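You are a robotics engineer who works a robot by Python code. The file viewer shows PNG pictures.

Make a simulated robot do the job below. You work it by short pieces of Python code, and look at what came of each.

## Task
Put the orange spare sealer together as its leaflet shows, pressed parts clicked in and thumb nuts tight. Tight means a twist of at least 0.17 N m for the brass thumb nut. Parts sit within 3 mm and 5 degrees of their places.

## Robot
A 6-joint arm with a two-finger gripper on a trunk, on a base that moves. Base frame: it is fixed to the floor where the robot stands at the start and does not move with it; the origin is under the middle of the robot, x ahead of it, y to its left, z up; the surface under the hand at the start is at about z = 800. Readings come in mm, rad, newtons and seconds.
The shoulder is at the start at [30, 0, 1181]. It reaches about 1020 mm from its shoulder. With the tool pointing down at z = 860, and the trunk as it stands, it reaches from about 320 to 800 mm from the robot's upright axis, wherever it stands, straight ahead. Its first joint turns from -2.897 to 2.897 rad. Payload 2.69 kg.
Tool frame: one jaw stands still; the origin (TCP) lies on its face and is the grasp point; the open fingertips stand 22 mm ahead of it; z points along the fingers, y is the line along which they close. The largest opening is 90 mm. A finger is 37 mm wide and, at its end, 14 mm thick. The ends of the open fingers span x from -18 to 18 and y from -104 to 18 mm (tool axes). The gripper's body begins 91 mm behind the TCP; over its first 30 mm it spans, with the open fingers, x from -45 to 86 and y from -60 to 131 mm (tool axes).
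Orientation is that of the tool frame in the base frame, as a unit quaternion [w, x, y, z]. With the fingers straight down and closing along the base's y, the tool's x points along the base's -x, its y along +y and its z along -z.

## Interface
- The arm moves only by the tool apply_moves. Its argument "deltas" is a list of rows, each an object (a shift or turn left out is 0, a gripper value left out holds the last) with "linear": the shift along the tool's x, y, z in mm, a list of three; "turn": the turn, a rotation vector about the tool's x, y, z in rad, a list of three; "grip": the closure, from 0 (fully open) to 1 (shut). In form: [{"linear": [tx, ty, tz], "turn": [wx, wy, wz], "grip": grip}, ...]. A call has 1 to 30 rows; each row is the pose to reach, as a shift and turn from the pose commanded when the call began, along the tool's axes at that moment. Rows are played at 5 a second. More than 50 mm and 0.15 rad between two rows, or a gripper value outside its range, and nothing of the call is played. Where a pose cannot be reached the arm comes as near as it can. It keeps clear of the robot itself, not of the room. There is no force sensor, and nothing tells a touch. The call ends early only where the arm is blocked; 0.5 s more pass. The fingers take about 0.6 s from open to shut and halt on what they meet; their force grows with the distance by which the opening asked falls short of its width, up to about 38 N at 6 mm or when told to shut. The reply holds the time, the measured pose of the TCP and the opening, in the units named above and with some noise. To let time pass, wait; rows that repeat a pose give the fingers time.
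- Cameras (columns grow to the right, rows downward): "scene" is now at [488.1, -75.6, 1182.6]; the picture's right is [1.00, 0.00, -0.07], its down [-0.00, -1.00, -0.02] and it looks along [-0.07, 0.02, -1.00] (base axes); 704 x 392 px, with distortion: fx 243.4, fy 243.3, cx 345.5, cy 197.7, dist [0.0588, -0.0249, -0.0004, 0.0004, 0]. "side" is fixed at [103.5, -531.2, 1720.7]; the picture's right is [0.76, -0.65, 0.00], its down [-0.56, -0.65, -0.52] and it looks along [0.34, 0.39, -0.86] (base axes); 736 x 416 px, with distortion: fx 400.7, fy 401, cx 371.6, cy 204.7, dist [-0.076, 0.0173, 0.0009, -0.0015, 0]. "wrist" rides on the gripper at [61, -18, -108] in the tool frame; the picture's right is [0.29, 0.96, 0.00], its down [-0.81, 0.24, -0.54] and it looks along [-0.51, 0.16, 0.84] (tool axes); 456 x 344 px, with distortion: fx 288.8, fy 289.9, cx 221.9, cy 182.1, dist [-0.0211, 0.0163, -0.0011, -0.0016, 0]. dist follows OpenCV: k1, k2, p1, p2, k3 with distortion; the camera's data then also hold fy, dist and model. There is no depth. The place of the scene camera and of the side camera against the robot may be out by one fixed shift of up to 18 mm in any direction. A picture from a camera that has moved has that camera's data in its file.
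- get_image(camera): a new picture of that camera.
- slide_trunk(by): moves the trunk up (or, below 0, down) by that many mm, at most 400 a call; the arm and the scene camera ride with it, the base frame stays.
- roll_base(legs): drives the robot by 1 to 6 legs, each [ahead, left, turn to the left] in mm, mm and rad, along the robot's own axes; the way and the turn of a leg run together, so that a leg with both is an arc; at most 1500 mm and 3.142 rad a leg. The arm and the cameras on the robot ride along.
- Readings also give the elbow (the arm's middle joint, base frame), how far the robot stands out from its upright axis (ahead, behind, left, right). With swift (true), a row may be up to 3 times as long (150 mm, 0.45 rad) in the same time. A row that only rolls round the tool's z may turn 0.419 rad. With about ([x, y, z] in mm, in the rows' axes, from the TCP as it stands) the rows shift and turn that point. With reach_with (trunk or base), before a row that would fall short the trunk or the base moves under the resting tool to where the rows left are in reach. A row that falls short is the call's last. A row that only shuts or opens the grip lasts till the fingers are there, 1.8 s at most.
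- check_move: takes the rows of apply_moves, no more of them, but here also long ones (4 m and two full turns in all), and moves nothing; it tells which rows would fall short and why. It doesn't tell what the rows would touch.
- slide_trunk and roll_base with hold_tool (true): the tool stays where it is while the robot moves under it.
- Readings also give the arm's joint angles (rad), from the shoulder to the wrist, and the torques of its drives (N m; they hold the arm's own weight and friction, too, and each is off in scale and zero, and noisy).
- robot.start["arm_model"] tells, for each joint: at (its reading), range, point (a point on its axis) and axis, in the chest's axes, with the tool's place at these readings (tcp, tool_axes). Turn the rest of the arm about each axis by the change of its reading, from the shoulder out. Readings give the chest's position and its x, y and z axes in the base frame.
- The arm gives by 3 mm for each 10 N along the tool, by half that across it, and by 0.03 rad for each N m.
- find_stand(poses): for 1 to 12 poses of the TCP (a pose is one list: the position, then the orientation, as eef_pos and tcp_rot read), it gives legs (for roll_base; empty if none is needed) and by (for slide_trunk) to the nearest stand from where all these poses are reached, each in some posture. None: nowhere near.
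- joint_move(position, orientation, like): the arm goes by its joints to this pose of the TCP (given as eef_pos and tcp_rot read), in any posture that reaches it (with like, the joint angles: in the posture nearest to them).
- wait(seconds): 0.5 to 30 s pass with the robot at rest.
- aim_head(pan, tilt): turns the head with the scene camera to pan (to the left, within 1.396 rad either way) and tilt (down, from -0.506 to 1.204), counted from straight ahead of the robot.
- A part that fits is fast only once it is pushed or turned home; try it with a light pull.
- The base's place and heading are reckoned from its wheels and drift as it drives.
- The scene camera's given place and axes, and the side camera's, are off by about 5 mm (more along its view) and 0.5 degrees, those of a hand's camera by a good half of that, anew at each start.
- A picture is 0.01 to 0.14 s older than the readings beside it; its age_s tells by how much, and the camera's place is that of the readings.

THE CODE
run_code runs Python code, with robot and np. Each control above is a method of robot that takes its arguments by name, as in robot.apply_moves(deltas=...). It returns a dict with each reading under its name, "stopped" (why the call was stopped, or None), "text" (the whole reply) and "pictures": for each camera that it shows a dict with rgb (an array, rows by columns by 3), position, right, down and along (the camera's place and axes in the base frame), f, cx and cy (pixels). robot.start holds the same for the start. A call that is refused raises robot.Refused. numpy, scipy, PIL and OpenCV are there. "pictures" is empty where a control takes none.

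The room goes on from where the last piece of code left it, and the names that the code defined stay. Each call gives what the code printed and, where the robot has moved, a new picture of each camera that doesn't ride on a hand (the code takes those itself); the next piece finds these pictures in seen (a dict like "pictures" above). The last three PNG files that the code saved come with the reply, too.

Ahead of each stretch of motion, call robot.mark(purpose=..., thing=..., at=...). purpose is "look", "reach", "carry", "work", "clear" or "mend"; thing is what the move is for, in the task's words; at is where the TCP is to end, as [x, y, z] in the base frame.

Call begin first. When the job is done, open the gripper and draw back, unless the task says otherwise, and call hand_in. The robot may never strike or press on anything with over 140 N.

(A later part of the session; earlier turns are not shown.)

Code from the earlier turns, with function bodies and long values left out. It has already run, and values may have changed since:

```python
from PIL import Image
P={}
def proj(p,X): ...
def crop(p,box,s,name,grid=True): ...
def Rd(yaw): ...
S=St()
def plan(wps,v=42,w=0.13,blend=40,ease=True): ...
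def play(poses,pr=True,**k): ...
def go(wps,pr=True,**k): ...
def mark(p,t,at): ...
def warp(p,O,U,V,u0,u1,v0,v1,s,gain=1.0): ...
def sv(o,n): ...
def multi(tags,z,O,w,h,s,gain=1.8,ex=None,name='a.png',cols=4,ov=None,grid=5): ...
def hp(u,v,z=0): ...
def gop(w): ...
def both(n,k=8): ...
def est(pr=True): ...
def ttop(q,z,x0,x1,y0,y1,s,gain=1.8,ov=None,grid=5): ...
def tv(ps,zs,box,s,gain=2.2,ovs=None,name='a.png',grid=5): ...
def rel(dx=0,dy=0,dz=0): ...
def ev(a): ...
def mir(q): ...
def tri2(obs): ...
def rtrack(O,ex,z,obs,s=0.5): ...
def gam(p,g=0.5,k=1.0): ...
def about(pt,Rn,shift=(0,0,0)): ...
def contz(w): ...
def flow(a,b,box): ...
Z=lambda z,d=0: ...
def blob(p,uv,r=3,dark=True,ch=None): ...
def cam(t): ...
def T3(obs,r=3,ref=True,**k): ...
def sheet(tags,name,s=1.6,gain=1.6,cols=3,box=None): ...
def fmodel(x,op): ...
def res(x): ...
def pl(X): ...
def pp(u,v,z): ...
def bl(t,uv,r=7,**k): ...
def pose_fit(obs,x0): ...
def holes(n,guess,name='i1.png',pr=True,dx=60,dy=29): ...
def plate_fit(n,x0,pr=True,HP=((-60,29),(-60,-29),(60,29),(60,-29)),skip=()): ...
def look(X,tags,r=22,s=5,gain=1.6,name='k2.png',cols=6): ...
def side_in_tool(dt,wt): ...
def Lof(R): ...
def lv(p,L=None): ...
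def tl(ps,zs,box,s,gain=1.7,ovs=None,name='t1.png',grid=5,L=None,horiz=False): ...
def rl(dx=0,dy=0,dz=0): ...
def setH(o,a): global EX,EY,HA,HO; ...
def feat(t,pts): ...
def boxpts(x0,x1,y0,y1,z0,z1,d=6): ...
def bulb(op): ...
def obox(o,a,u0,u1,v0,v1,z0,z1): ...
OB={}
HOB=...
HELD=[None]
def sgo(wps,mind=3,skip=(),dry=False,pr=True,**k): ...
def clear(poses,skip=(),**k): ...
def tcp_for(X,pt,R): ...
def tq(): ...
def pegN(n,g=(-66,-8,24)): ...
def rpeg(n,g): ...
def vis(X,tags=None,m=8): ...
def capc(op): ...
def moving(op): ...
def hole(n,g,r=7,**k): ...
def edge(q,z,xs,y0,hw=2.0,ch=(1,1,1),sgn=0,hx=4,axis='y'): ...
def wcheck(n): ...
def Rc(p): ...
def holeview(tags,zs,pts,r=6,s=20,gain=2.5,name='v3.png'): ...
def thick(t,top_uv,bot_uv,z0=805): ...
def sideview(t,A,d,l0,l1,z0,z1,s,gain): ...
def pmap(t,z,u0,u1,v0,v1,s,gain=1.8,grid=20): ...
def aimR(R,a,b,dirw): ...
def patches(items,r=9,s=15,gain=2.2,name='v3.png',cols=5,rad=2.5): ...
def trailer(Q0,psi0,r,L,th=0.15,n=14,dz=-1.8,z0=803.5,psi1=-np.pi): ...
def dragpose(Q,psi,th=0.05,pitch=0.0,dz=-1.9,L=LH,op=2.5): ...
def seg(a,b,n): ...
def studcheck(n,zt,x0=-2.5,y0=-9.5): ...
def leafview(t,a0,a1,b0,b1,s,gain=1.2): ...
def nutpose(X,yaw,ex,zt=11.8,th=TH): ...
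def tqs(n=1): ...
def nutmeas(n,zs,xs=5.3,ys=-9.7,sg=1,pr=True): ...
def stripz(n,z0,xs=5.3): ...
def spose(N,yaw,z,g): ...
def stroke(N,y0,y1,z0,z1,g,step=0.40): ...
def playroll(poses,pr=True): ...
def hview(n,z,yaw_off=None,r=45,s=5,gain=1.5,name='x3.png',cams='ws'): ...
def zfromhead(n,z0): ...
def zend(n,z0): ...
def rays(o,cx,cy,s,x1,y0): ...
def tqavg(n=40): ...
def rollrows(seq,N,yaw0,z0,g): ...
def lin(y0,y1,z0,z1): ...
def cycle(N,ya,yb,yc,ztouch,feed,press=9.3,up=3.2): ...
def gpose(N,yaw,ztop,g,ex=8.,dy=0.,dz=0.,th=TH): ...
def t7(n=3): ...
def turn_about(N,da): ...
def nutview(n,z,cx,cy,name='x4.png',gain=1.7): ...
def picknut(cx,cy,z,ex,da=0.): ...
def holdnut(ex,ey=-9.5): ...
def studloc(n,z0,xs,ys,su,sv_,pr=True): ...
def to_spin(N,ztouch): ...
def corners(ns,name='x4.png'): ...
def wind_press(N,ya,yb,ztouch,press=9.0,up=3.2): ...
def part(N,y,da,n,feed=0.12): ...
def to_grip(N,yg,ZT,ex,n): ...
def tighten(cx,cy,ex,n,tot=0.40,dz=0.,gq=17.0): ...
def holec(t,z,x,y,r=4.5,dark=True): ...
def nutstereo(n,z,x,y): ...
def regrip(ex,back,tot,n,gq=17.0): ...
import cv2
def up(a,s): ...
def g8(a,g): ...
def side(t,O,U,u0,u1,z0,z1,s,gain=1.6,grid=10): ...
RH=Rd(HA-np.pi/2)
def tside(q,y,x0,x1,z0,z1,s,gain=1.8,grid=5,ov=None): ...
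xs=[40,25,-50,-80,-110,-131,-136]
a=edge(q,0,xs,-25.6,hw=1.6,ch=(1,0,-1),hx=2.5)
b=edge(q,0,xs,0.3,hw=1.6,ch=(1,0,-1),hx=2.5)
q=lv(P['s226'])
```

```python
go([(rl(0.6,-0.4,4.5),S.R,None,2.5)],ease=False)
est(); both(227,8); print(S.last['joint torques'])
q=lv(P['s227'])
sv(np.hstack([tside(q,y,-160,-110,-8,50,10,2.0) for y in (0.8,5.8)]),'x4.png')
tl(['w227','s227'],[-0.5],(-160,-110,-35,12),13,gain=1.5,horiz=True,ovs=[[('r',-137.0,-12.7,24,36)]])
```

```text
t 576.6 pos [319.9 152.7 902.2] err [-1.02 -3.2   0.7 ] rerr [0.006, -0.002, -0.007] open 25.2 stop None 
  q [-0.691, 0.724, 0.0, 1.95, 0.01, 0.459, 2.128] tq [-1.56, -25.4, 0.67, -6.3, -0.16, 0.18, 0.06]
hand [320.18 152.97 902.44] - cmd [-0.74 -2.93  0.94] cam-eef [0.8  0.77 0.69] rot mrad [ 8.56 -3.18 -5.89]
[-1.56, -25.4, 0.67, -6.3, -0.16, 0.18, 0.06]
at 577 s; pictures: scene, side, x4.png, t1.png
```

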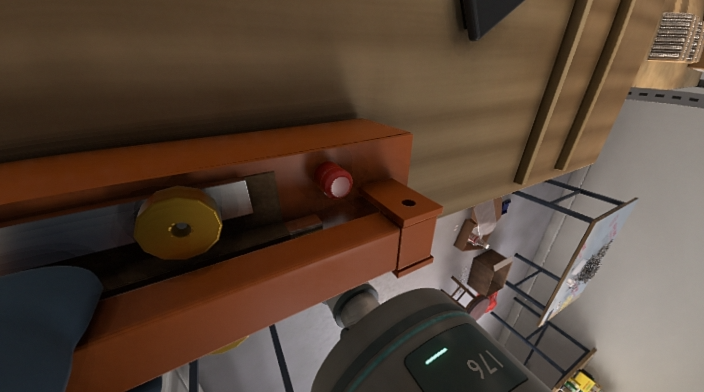

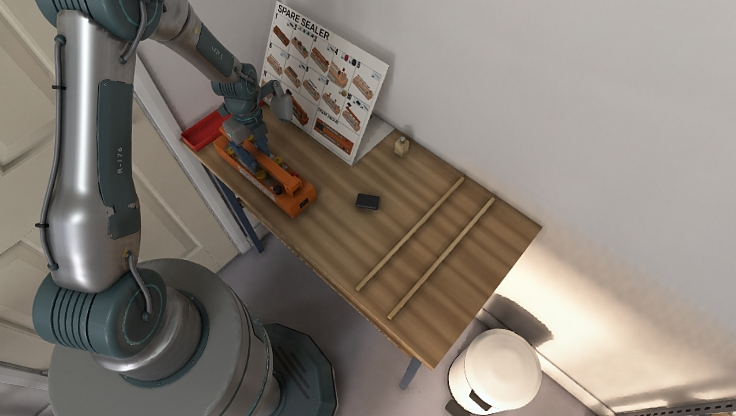

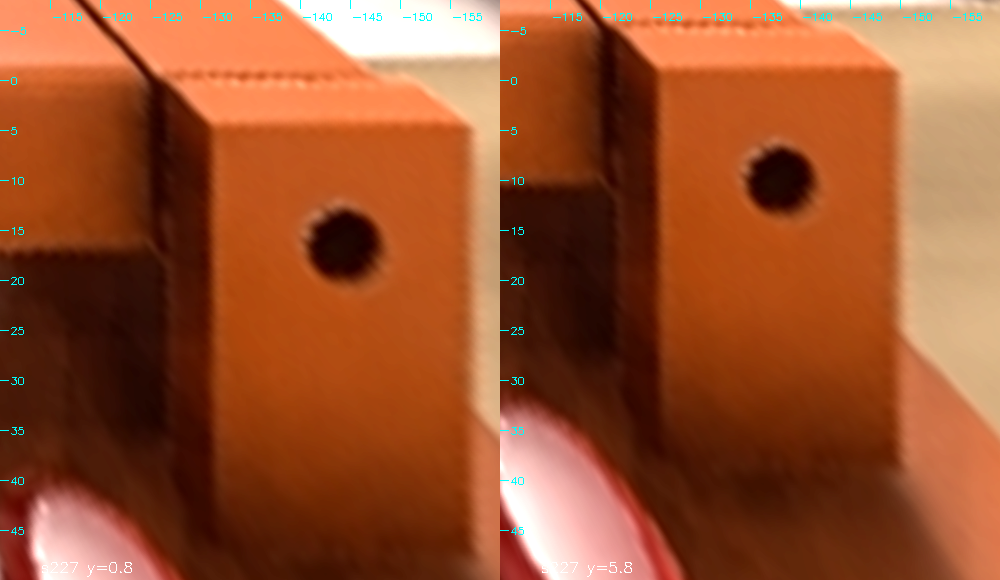

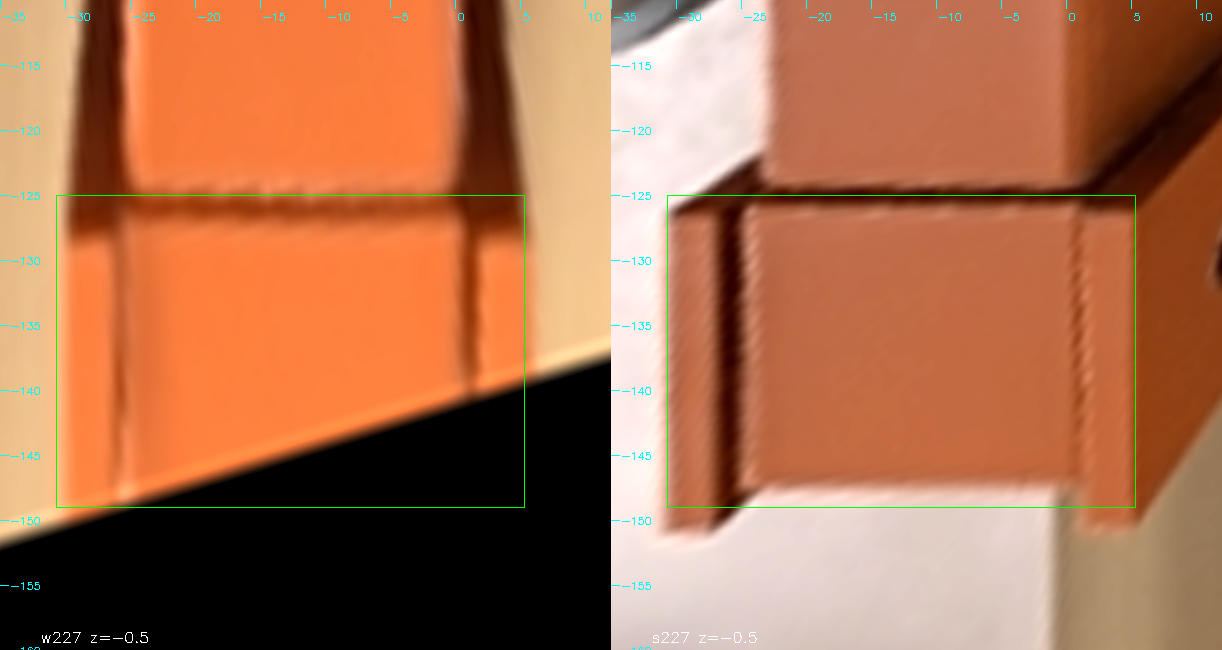

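```python
X=np.array([466,-105,812.])
tg=['s210','s219','s222','s125','s186','s206','s131','w206','w186','s187','s163','s162']
tg=[t for t in tg if t in P]
for t in tg: print(t,(cam(t)['position']-X).round(0),proj(cam(t),X)[0].round(0))
look(X,tg,r=40,s=4,gain=3.0,name='k2.png',cols=4)
```

```text
s210 [-123.  269.  165.] [348. 331.]
s219 [-154.  281.  159.] [314. 445.]
s222 [-119.  260.  159.] [407. 335.]
s125 [18.  6. 93.] [484.   1.]
s186 [-24.  22. 106.] [297. 127.]
s206 [ 24. -21. 105.] [87. 54.]
s131 [-162.  -98.  112.] [490. -20.]
w206 [-106.  -90.  131.] [291. 217.]
w186 [-173.   21.  131.] [229. 274.]
s187 [-25.  21.  92.] [307. 122.]
s163 [-78. 402. 159.] [310. 503.]
s162 [-80. 403. 160.] [310. 501.]
at 577 s; pictures: k2.png
```

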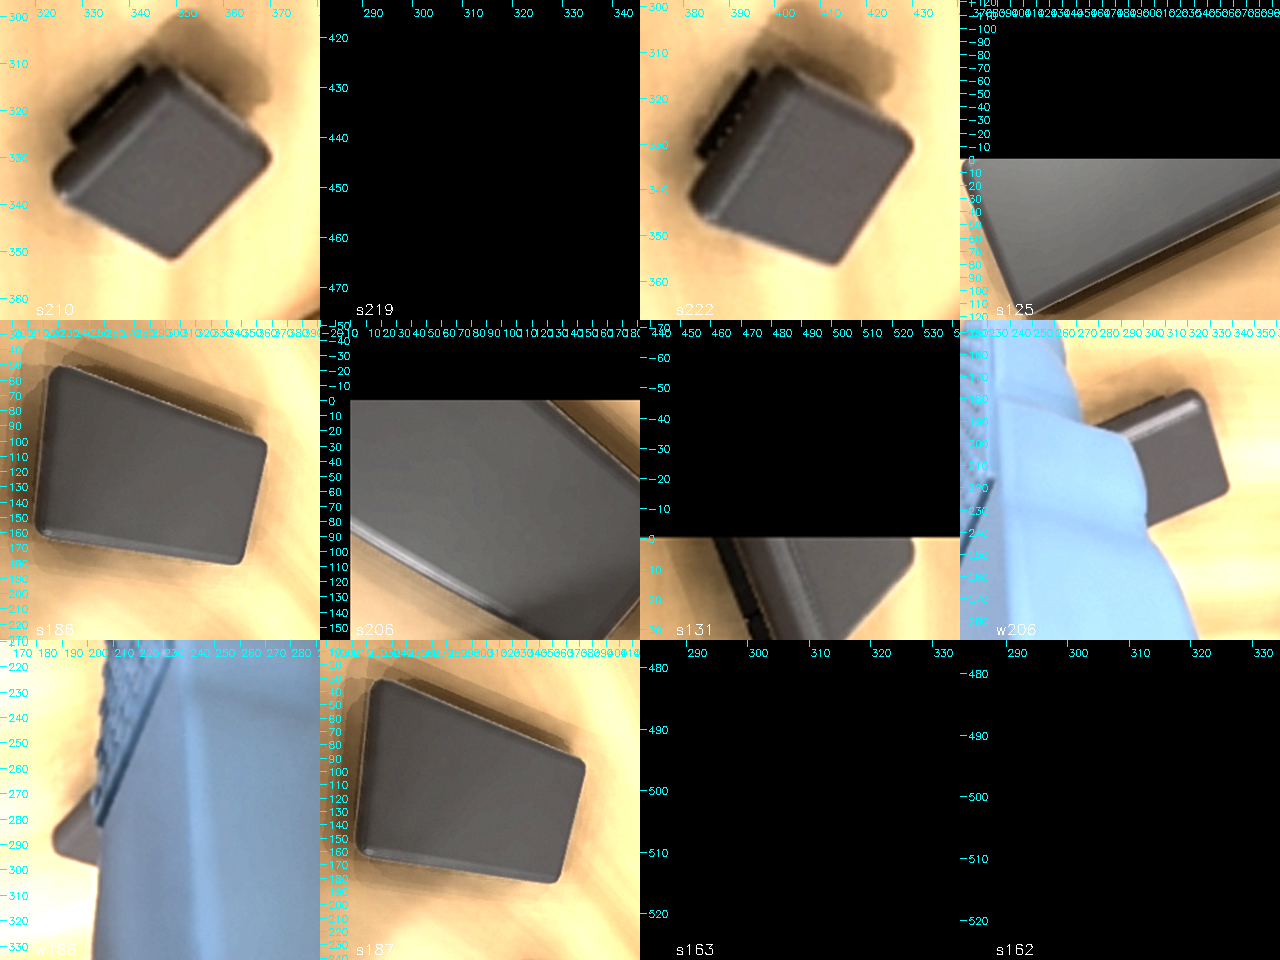

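```python
a=0.66; U=np.array([np.cos(a),np.sin(a),0]); V=np.array([-np.sin(a),np.cos(a),0]); O=np.array([466,-105,0.])
o1=[side(t,O+V*28,U,-30,30,790,835,7,gain=3.2) for t in ('s210','s222','s225')]
o2=[side(t,O-U*19,V,-30,30,790,835,7,gain=3.2) for t in ('s131','w206','s226')]
sv(np.vstack([np.hstack(o1),np.hstack(o2)]),'x4.png')
o=[multi([cam(t) for t in ('s186','s187','s206','s125','s222','w206')],z,O,28,36,3.6,gain=2.5,ex=U,name=None,cols=6,ov=[('r',0,0,38,56)]) for z in (817,820,823)]
sv(np.vstack(o),'t1.png')
```

```text
at 577 s; pictures: x4.png, t1.png
```

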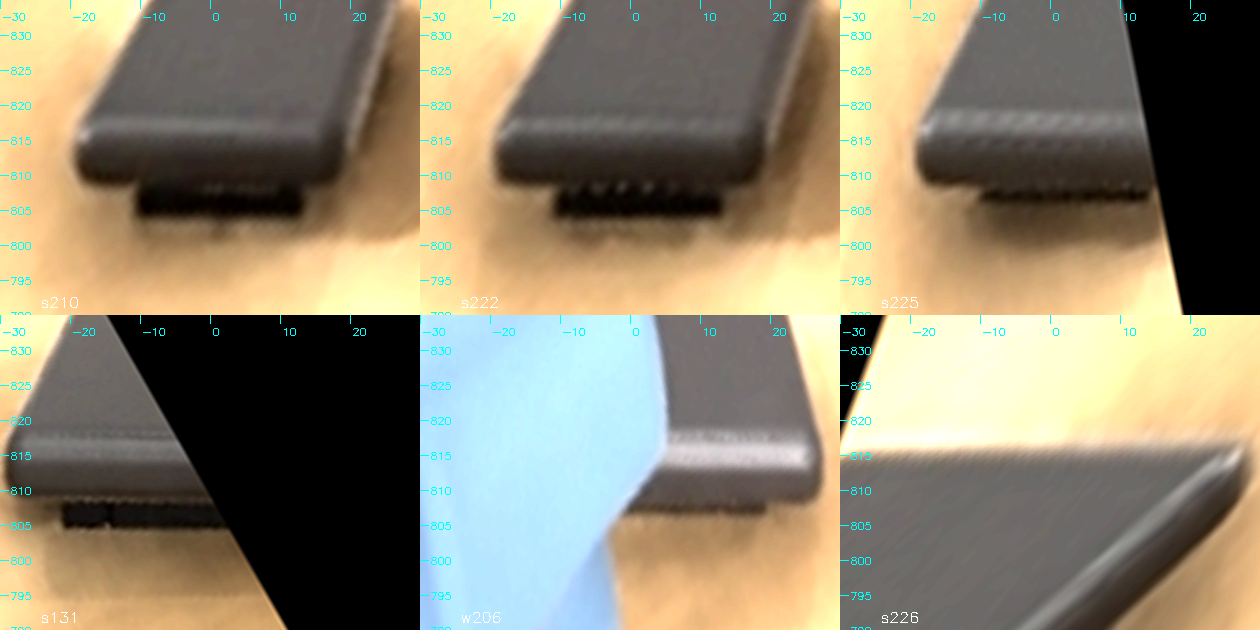

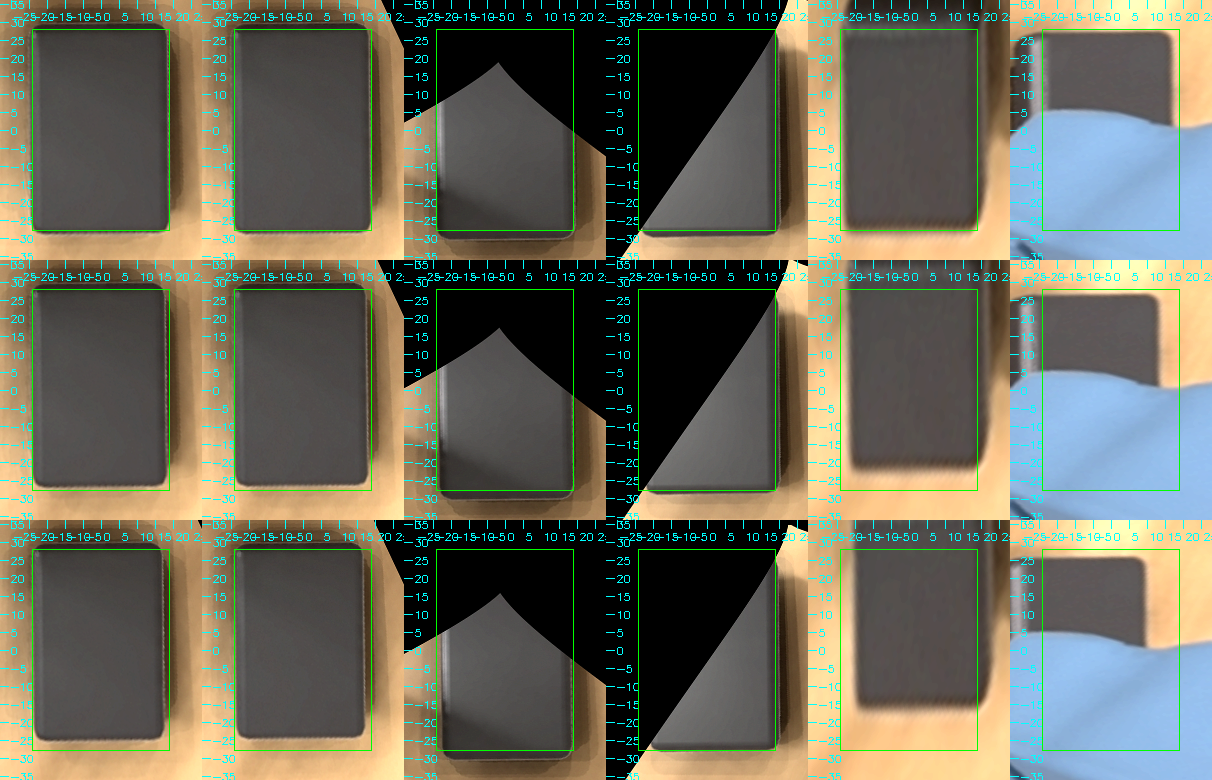

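```python
HELD[0]=None
RP=Rd(0.66-np.pi/2)
pg=tcp_for([465.6,-105.5,813],np.array([10,-23,11.0]),RP); print(pg)
mark('clear','orange arm',rl(0,3,-34))
play([(S.p,S.R,gop(34))],pr=False)
mark('reach','black handle pad',pg)
HOB['arm']=(-13,13,-167,128,879,903.5); HOB['tang']=(-5,5,85,115,903,911)
wps=[(rl(0,3,-3),S.R,gop(36),6),(rl(0,5,-36),S.R,gop(40),20),(pg+[-20,60,85],Rd(-1.05),gop(48)),(pg+[0,0,22],RP,gop(48),22)]
sgo(wps,mind=0.5,blend=25)
est(); both(228,6)
tl(['w228','s228'],[29.0],(-30,50,-55,10),8,gain=2.2,horiz=True,ovs=[[('r',10,-23,56,38)]])
```

```text
[490.7 -96.8 824. ]
clearance: ['fixed/arm 1.7 @1/13', 'head/leaf 2.9 @11/13', 'moving/arm 4.4 @6/13', 'moving/brkF 4.6 @6/13', 'fixed/hat 4.9 @1/13', 'fixed/pad 5.2 @13/13']
13 rows; every row is in reach
t 580.5 pos [489.5 -99.6 844.4] err [-1.2 -2.8 -1.6] rerr [0.001, 0.002, -0.0] open 46.7 stop None 
  q [-0.126, 0.92, 0.0, 1.723, 0.005, 0.499, 1.031] tq [-1.2, -28.7, 0.57, -5.87, 0.06, 0.03, 0.09]
hand [489.4  -99.99 844.71] - cmd [-1.3  -3.19 -1.29] cam-eef [-0.29 -1.12  0.88] rot mrad [2.81 2.2  1.29]
at 580 s; pictures: scene, side, t1.png
```

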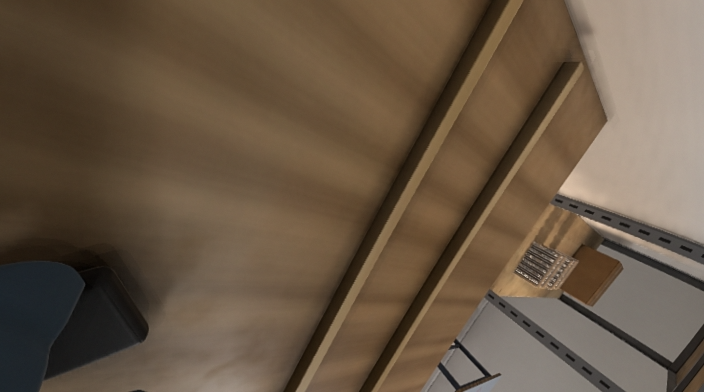

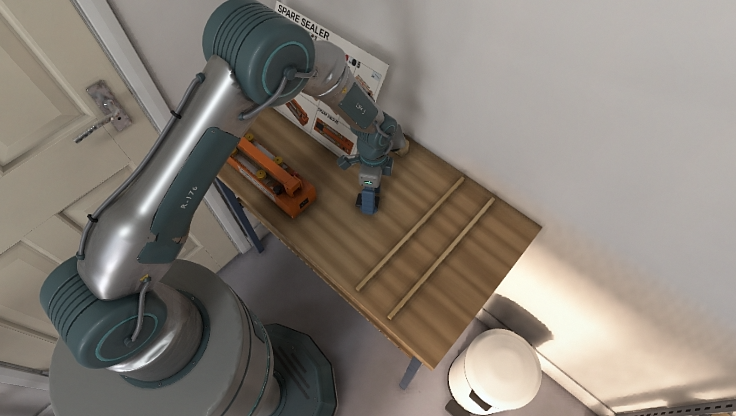

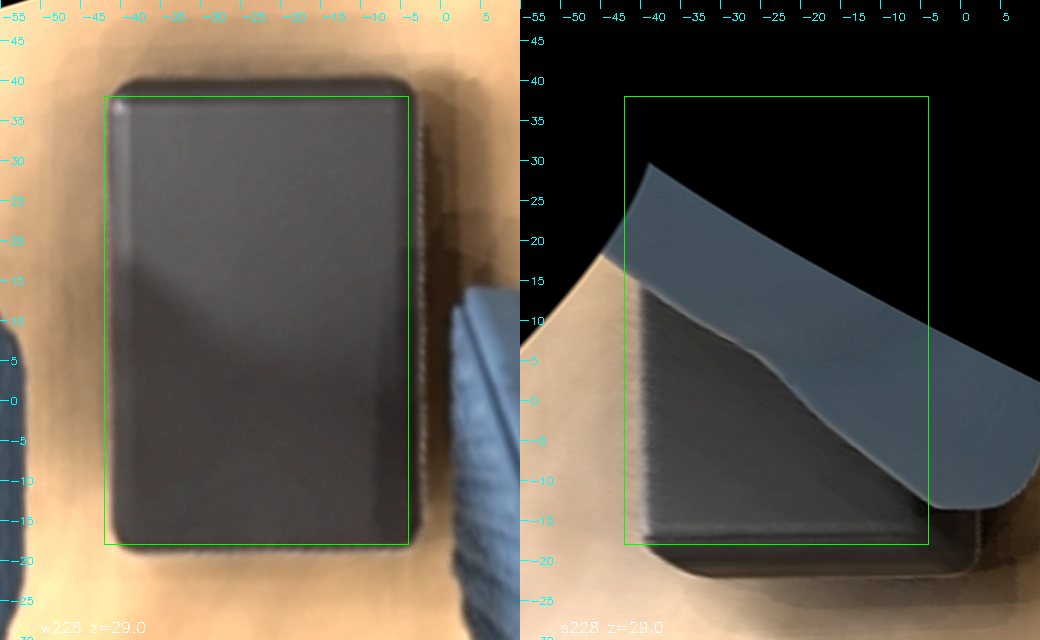

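```python
q=lv(P['w228']); xs=[32,20,8,-4,-13]
e1=edge(q,31,xs,-41.5,hw=2); e2=edge(q,31,xs,-3,hw=2); print(e1,e2,(e1+e2)/2)
mark('reach','black handle pad',rl(0,-2.0,20.5))
ps=plan([(rl(0,-0.3,12),S.R,gop(46),10),(rl(0,-2.0,20.5),S.R,gop(44),7)],blend=4)
pe=ps[-1][0]
play(ps+[(pe,S.R,gop(29)),(pe,S.R,gop(29))]); est(); both(229,6)
print(S.op,S.last['joint torques'])
tl(['w229','s229'],[9.0],(-30,50,-55,10),8,gain=2.2,horiz=True,ovs=[[('r',10,-19,56,38)]])
```

```text
[-41.99 -41.71 -41.58 -41.36 -41.52] [-2.01 -1.83 -1.66 -2.56 -2.4 ] [-22.   -21.77 -21.62 -21.96 -21.96]
t 582.5 pos [ 487.  -102.5  825.5] err [-2.12 -4.48  0.  ] rerr [0.005, 0.002, -0.003] open 38.5 stop None 
  q [-0.122, 0.958, 0.0, 1.716, 0.014, 0.464, 1.026] tq [-0.94, -28.48, -0.13, -5.61, -0.02, 0.05, -0.03]
hand [ 487.22 -101.94  825.66] - cmd [-1.9  -3.92  0.16] cam-eef [0.63 1.59 0.45] rot mrad [ 7.34  1.66 -2.25]
38.5 [-0.94, -28.48, -0.13, -5.61, -0.02, 0.05, -0.03]
at 583 s; pictures: scene, side, t1.png
```

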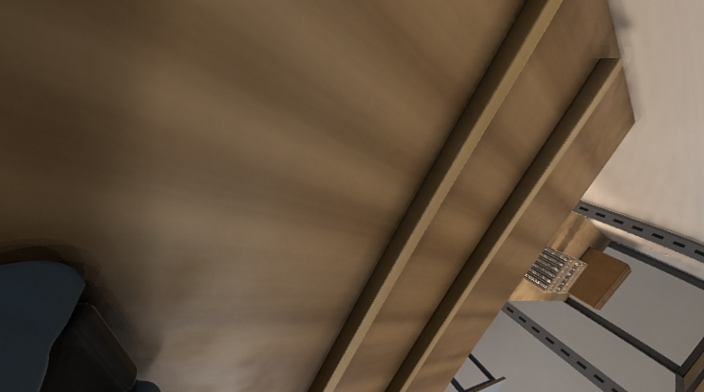

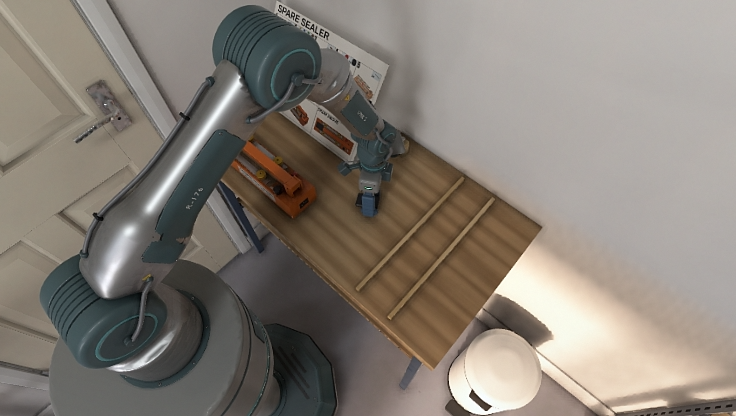

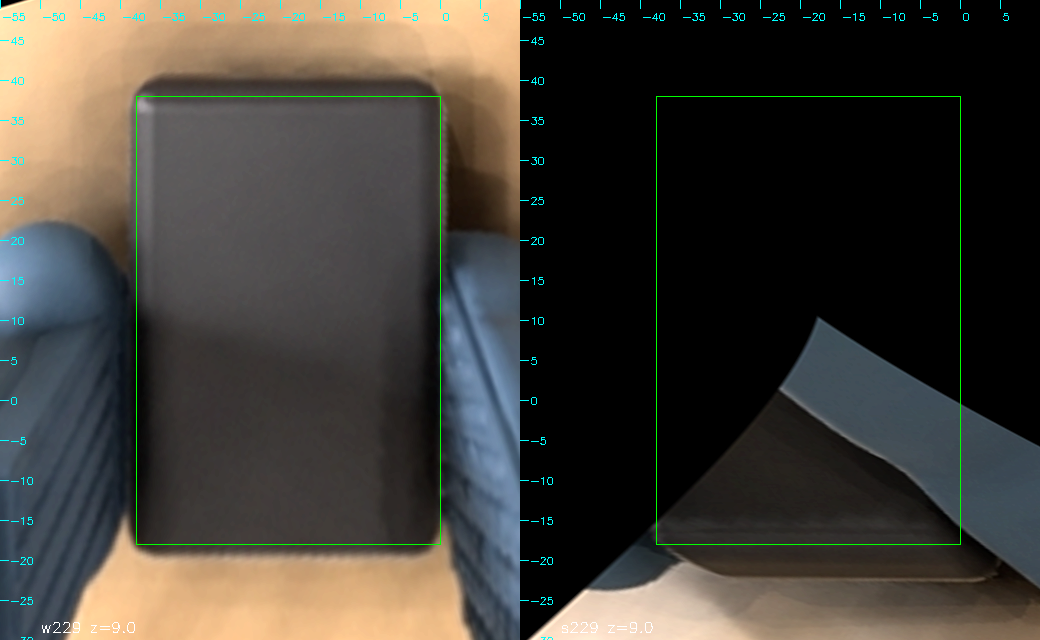

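```python
OB.pop('pad',None)
HELD[0]=np.vstack([boxpts(-20,40,-39,1,8.5,16.5),boxpts(-11,31,-31,-7,16.5,24.5)])
pf=tcp_for(hp(0,100,903),np.array([9.9,-19.1,24.5]),RH); print(pf)
mark('carry','black handle pad',pf)
hv=pf+RH@np.array([-24,0,-14.])
wps=[(S.p+[-4,0,25],S.R,None,16),(S.p+[-105,50,125],Rd(-1.2),None),(hv+[25,-90,14],RH,None),(hv,RH,None,25)]
sgo(wps,mind=1.0,blend=45,dry=True)
```

```text
[313.42 262.15 927.5 ]
clearance: ['held/tang 6.0 @15/15', 'held/table 7.7 @1/15', 'fixed/table 10.2 @1/15', 'held/arm 13.5 @15/15', 'moving/table 15.0 @1/15', 'fixed/tang 16.5 @15/15']
15 rows; every row is in reach
NOT MOVED
at 583 s; pictures: scene, side
```

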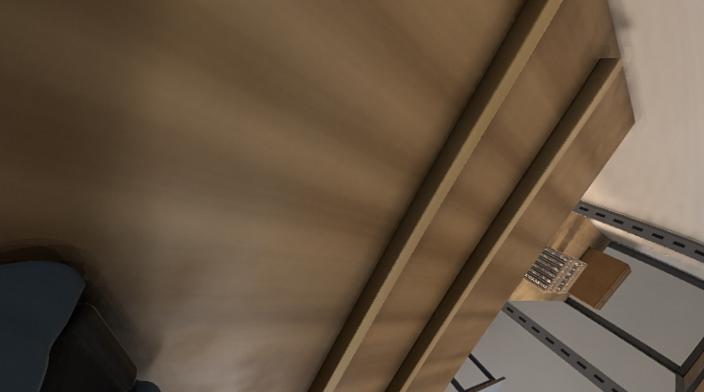

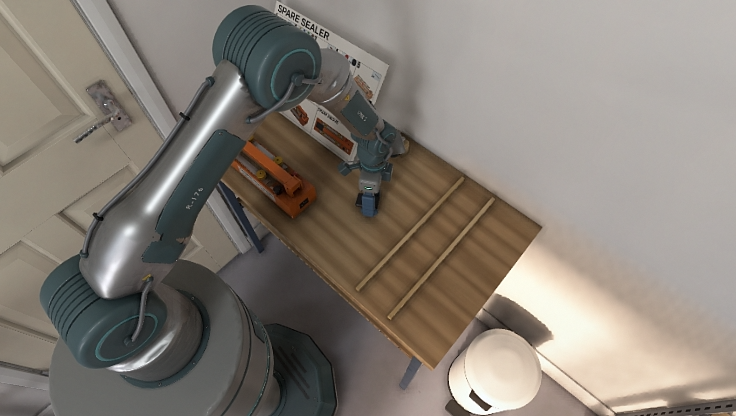

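```python
hv=pf+RH@np.array([-20,0,-14.])
wps=[(S.p+[-4,0,25],S.R,None,16),(S.p+[-105,50,125],Rd(-1.2),None),(hv+[25,-90,14],RH,None),(hv,RH,None,25)]
sgo(wps,mind=1.0,blend=45)
est(); both(230,8); print(S.op)
tl(['w230'],[11.0,31,38.5],(-70,65,-55,15),6,gain=1.8,horiz=True,ovs=[[('r',9.9,-19.1,60,40)],[('r',30,-19.1,30,10)],[('r',-88,-19.1,295,26)]])
```

```text
clearance: ['held/tang 6.0 @15/15', 'held/table 7.8 @1/15', 'fixed/table 10.3 @1/15', 'held/arm 13.5 @15/15', 'moving/table 15.0 @1/15', 'fixed/tang 16.5 @15/15']
15 rows; every row is in reach
t 586.0 pos [315.8 241.9 942.7] err [-0.3  -0.44  1.2 ] rerr [0.001, 0.002, -0.003] open 38.5 stop None 
  q [-0.817, 0.737, 0.0, 1.752, 0.003, 0.651, 2.257] tq [-0.41, -26.42, -0.55, -6.8, 0.04, 0.0, -0.05]
hand [315.46 241.86 942.5 ] - cmd [-0.64 -0.47  1.  ] cam-eef [-0.96 -0.11 -0.57] rot mrad [ 1.47  3.52 -6.54]
38.5
at 586 s; pictures: scene, side, t1.png
```

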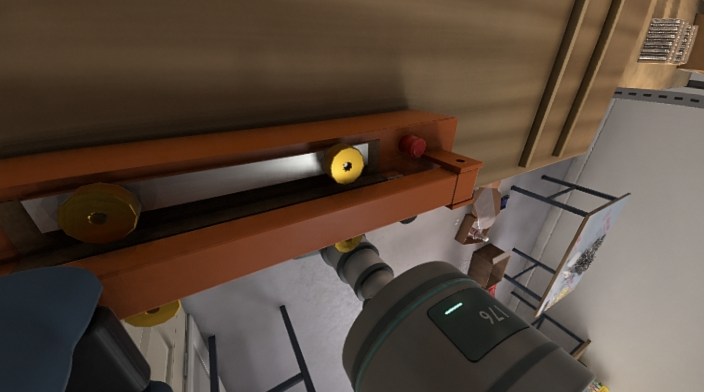

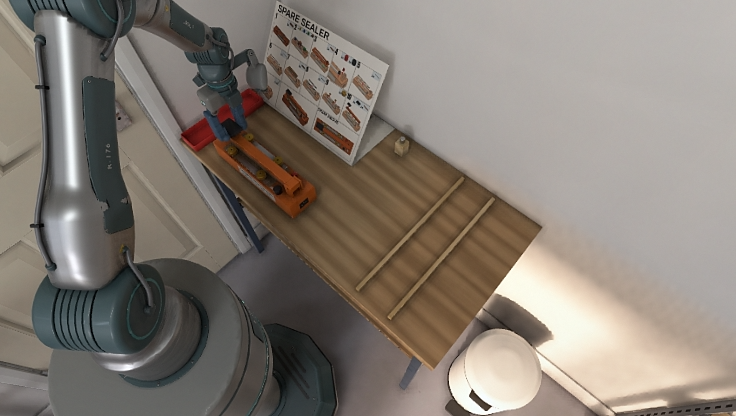

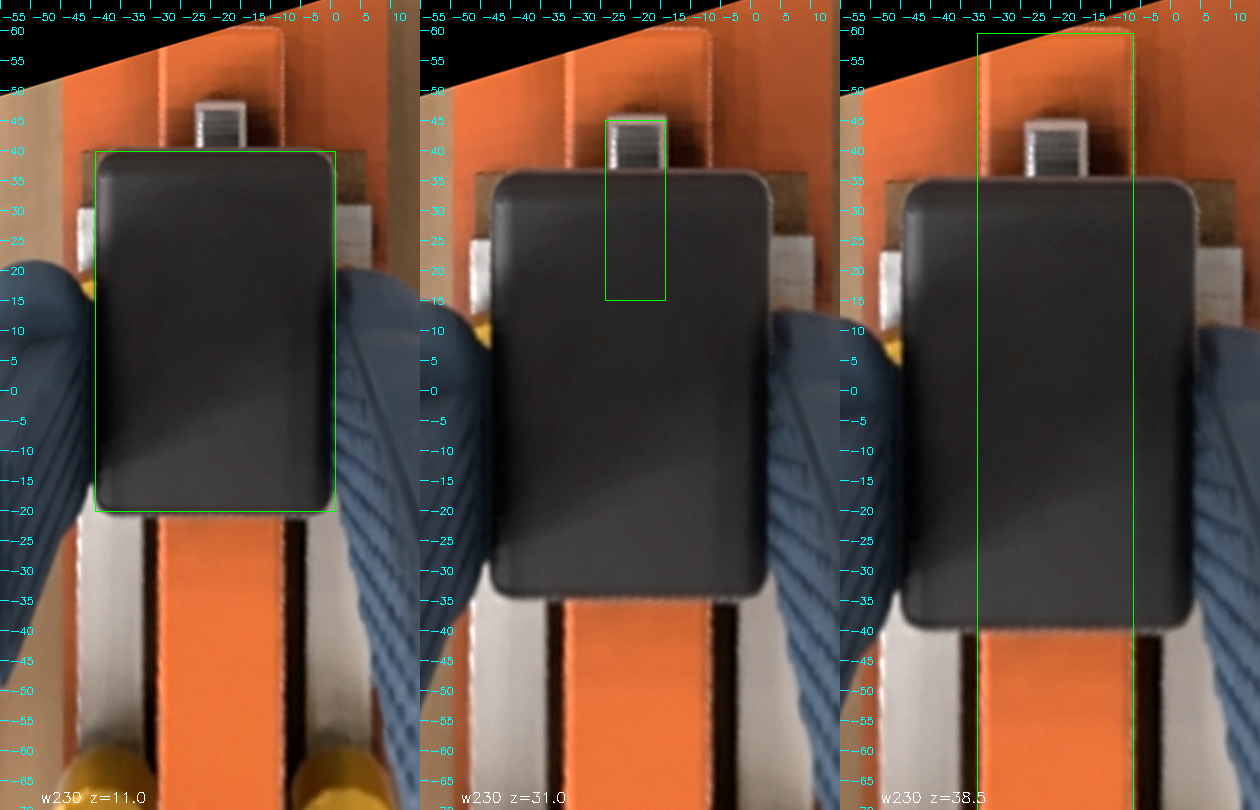

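```python
go([(rl(20.6,0,4.5),S.R,None,9)])
est(); both(231,8); print(S.last['joint torques'])
tl(['w230','w231'],[38.5,34.5],(-70,65,-55,15),4.5,gain=1.8,horiz=True,ovs=[[('r',-88,-19.1,295,26)],[('r',-108,-19.1,295,26)]])
q=lv(P['w231']); print(edge(q,35,[-19],39.8,hw=2.5,hx=6,axis='x'))
for t,z,xs in(('w230',39.5,[52,-48,-70,-100]),('w231',35,[-48,-70,-100])):
    q=lv(P[t]); a=edge(q,z,xs,-31.6,hw=2,ch=(1,0,-1),hx=3); b=edge(q,z,xs,-6.5,hw=2,ch=(1,0,-1),hx=3); print(t,a,b,(a+b)/2)
tl(['s230'],[60],(-60,20,-10,30),8,gain=2.5,name='t2.png'); a=np.array(Image.open('t2.png'))
tl(['s231'],[55.5],(-80.6,-0.6,-10,30),8,gain=2.5,name='t2.png'); sv(np.hstack([a,np.array(Image.open('t2.png'))[:a.shape[0]]]),'t2.png')
```

```text
t 587.1 pos [312.7 259.4 938.3] err [-0.64 -3.35  1.3 ] rerr [-0.0, 0.003, -0.006] open 38.5 stop None 
  q [-0.843, 0.766, 0.0, 1.702, 0.003, 0.672, 2.283] tq [-0.59, -27.38, -0.37, -7.44, 0.13, -0.04, 0.0]
hand [313.1  259.75 938.07] - cmd [-0.24 -3.    1.07] cam-eef [ 1.14  0.99 -0.65] rot mrad [ 0.97  3.59 -4.61]
[-0.59, -27.38, -0.37, -7.44, 0.13, -0.04, 0.0]
[40.49]
w230 [-31.98 -32.1  -32.09 -31.68] [-6.41 -6.21 -6.03 -6.41] [-19.2  -19.16 -19.06 -19.05]
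w231 [-32.66 -32.67 -32.98] [-7.11 -7.1  -7.  ] [-19.88 -19.89 -19.99]
at 587 s; pictures: scene, side, t1.png, t2.png
```

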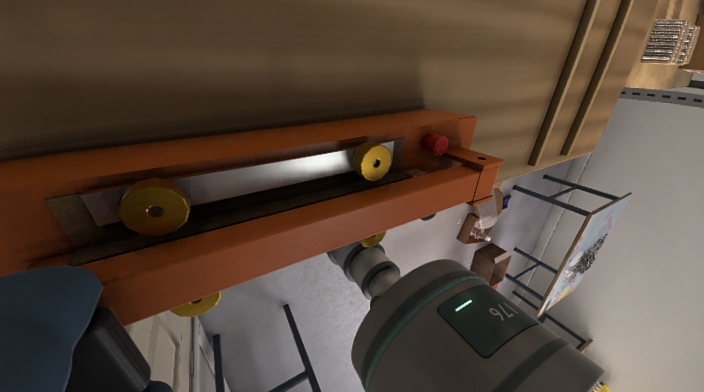

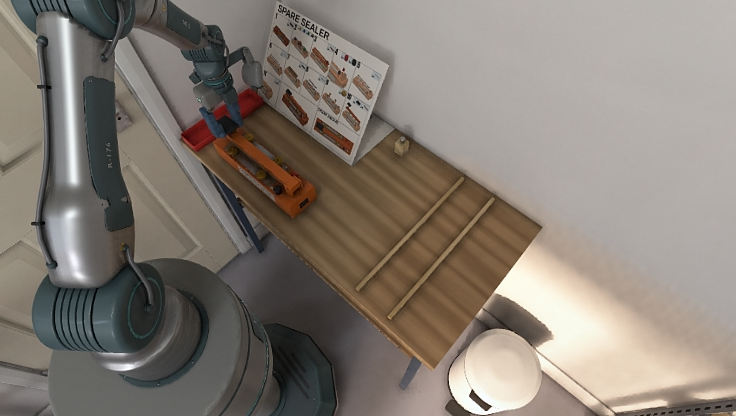

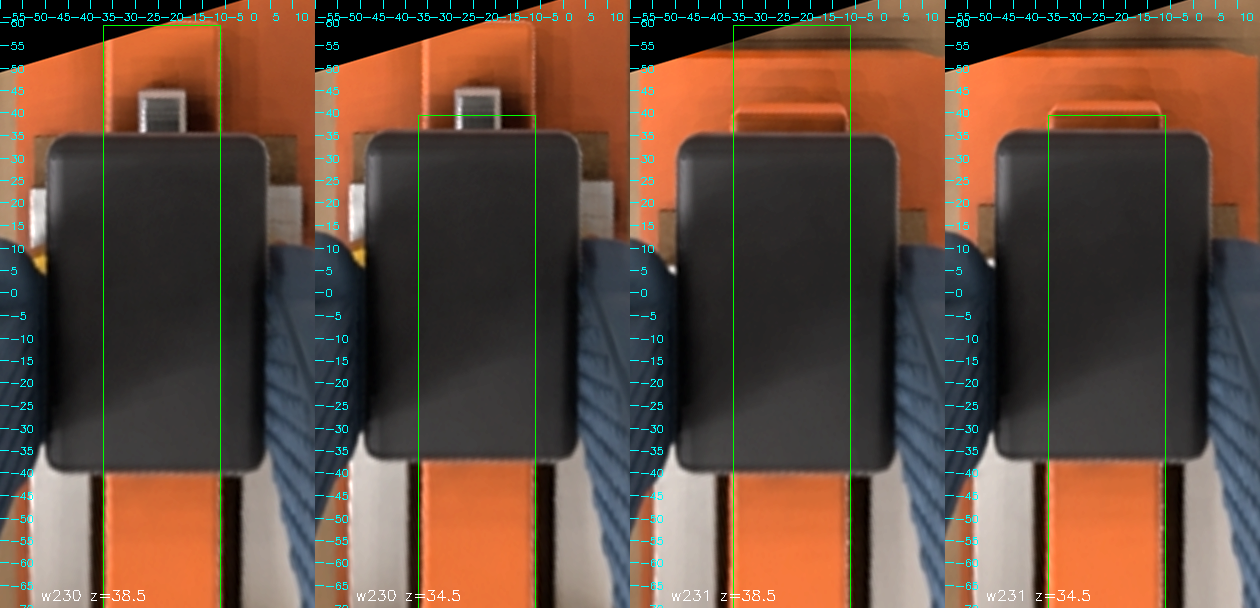

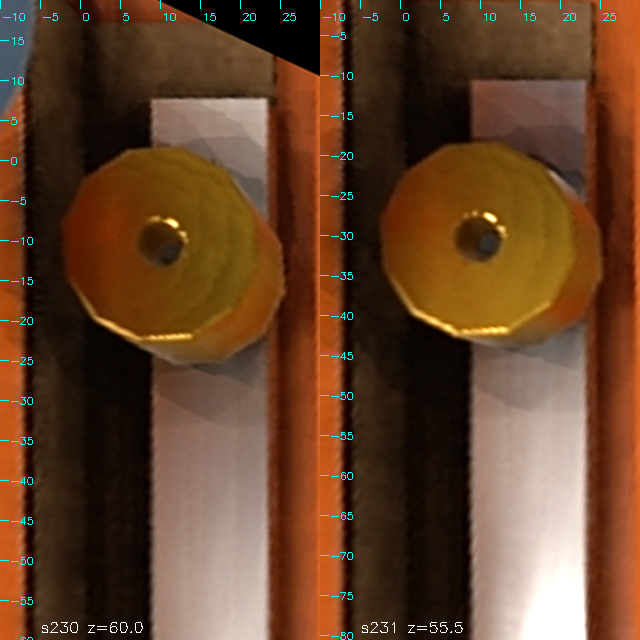

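```python
mark('work','black handle pad',rl(0.9,-0.6,10.5))
go([(rl(0.9,-0.6,1.5),S.R,None,2),(rl(0.9,-0.6,9.5),S.R,None,3)],ease=False,blend=0.5)
est(); both(232,8); print(S.last['joint torques'])
def padview(ns,zs):
    sv(np.hstack([ttop(lv(P['w%d'%n]),z,-70,60,-50,12,5,1.8,[('r',-108,-19.1,295,26)]) for n,z in zip(ns,zs)]),'t1.png')
    sv(np.hstack([tside(lv(P['s%d'%n]),-1.1,-250,-205,z-12,z+42,8,2.0) for n,z in zip(ns,zs)]),'t2.png')
padview((231,232),(35,26))
```

```text
t 588.3 pos [312.6 261.8 928. ] err [-0.02 -1.76  0.5 ] rerr [-0.0, 0.003, -0.003] open 38.5 stop None 
  q [-0.845, 0.784, 0.0, 1.7, 0.003, 0.656, 2.283] tq [-1.63, -27.91, 0.27, -6.44, 0.14, -0.21, -0.08]
hand [312.61 261.83 927.97] - cmd [-0.01 -1.73  0.47] cam-eef [ 0.03  0.09 -0.09] rot mrad [ 1.77  3.24 -3.79]
[-1.63, -27.91, 0.27, -6.44, 0.14, -0.21, -0.08]
at 588 s; pictures: scene, side, t1.png, t2.png
```

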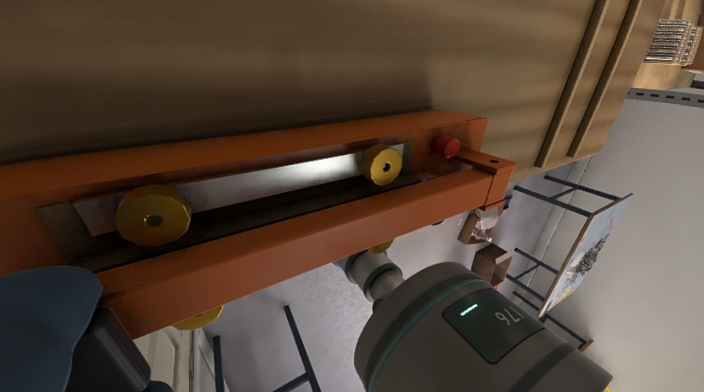

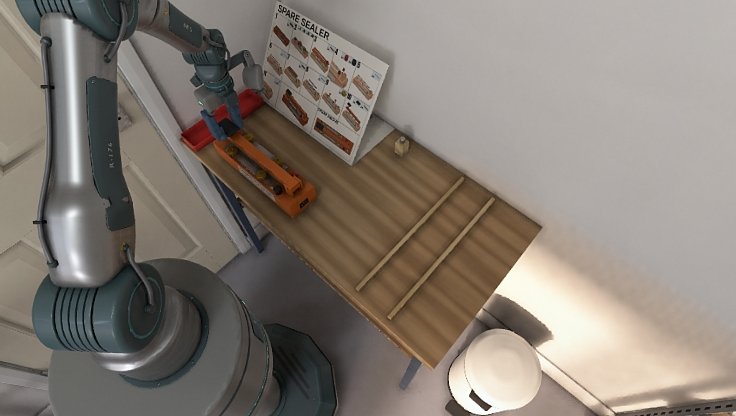

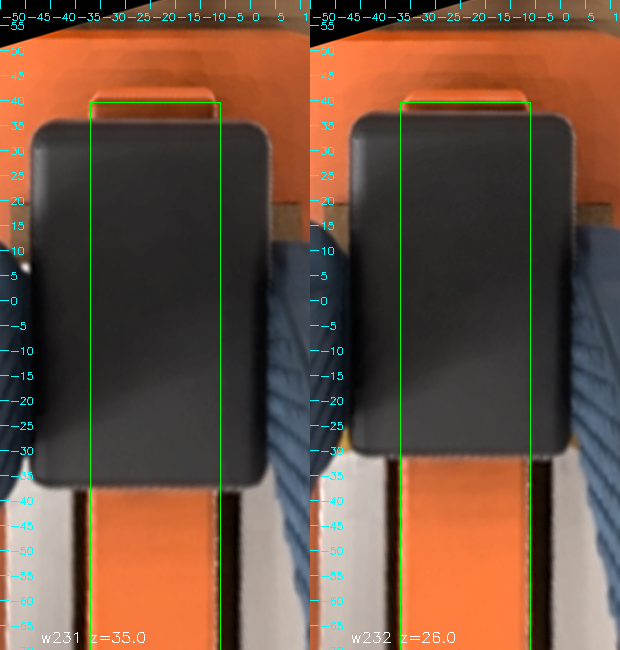

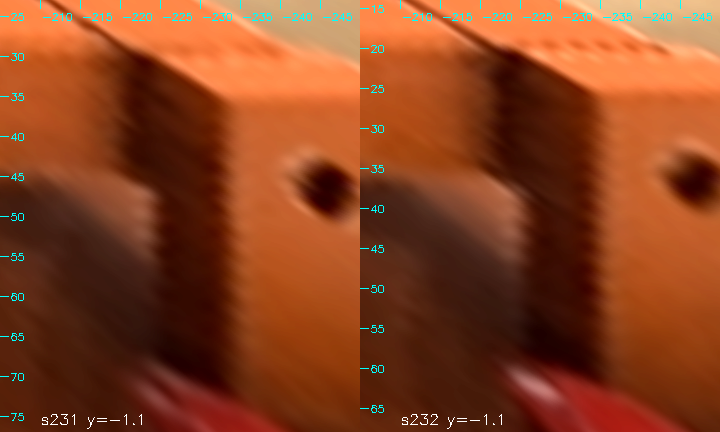

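```python
go([(rl(0,0,4),S.R,None,2)],ease=False); est(); both(233,6); print(S.last['joint torques'])
padview((232,233),(26,25))
```

```text
t 589.0 pos [313.3 261.1 925.9] err [ 0.68 -2.46  2.4 ] rerr [0.002, 0.006, -0.004] open 38.5 stop None 
  q [-0.843, 0.789, 0.0, 1.696, 0.009, 0.653, 2.278] tq [-2.18, -24.38, 0.14, -6.36, 0.33, -0.63, 0.17]
hand [313.23 261.28 926.52] - cmd [ 0.61 -2.28  3.02] cam-eef [-0.19  0.53  1.78] rot mrad [ 2.55  7.12 -1.89]
[-2.18, -24.38, 0.14, -6.36, 0.33, -0.63, 0.17]
at 589 s; pictures: scene, side, t1.png, t2.png
```

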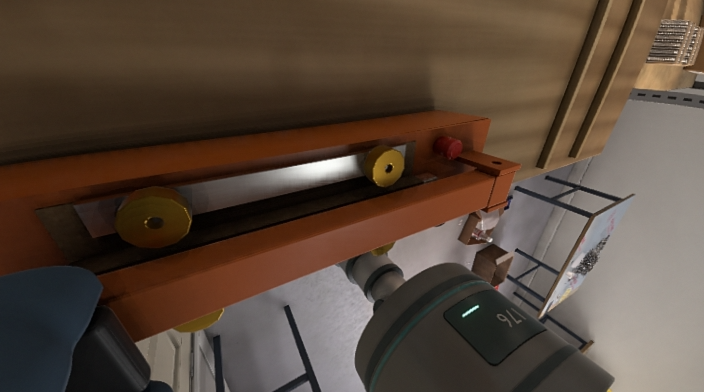

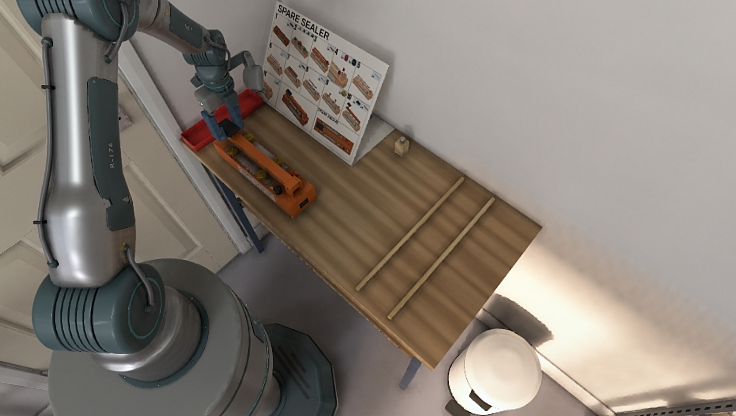

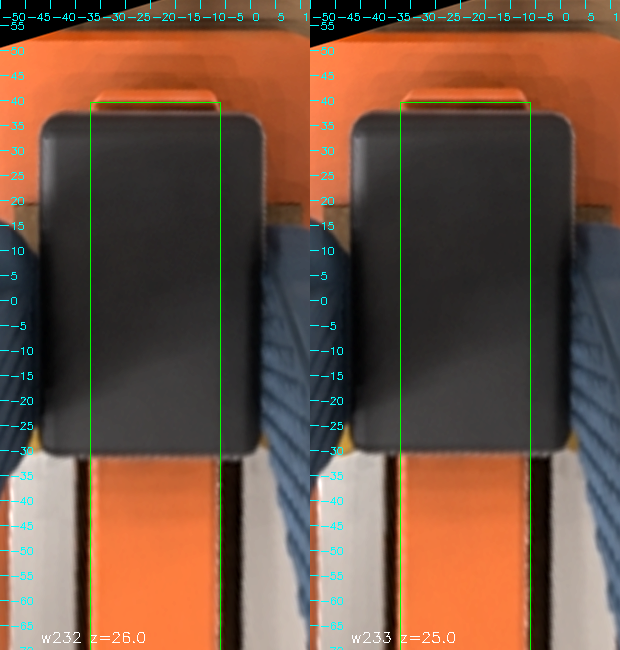

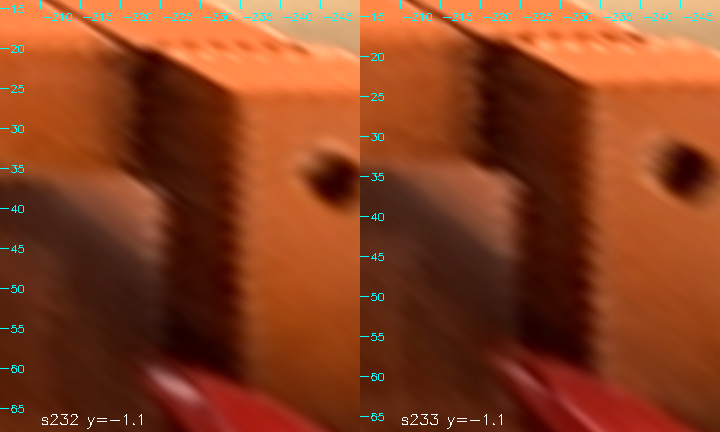

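```python
go([(rl(0,0,7.5),S.R,None,2.5)],ease=False); est(); both(234,6); print(S.last['joint torques'])
padview((233,234),(25,24))
```

```text
t 589.7 pos [313.2 261.3 925.8] err [ 0.58 -2.26  9.8 ] rerr [0.005, 0.006, -0.004] open 38.5 stop None 
  q [-0.843, 0.794, 0.0, 1.691, 0.012, 0.656, 2.274] tq [-2.35, -14.82, 0.51, -2.74, 0.45, -0.62, 0.04]
hand [313.19 261.5  926.42] - cmd [ 0.56 -2.06 10.42] cam-eef [-0.04  0.57  1.76] rot mrad [ 3.84  8.46 -2.07]
[-2.35, -14.82, 0.51, -2.74, 0.45, -0.62, 0.04]
at 590 s; pictures: scene, side, t1.png, t2.png
```

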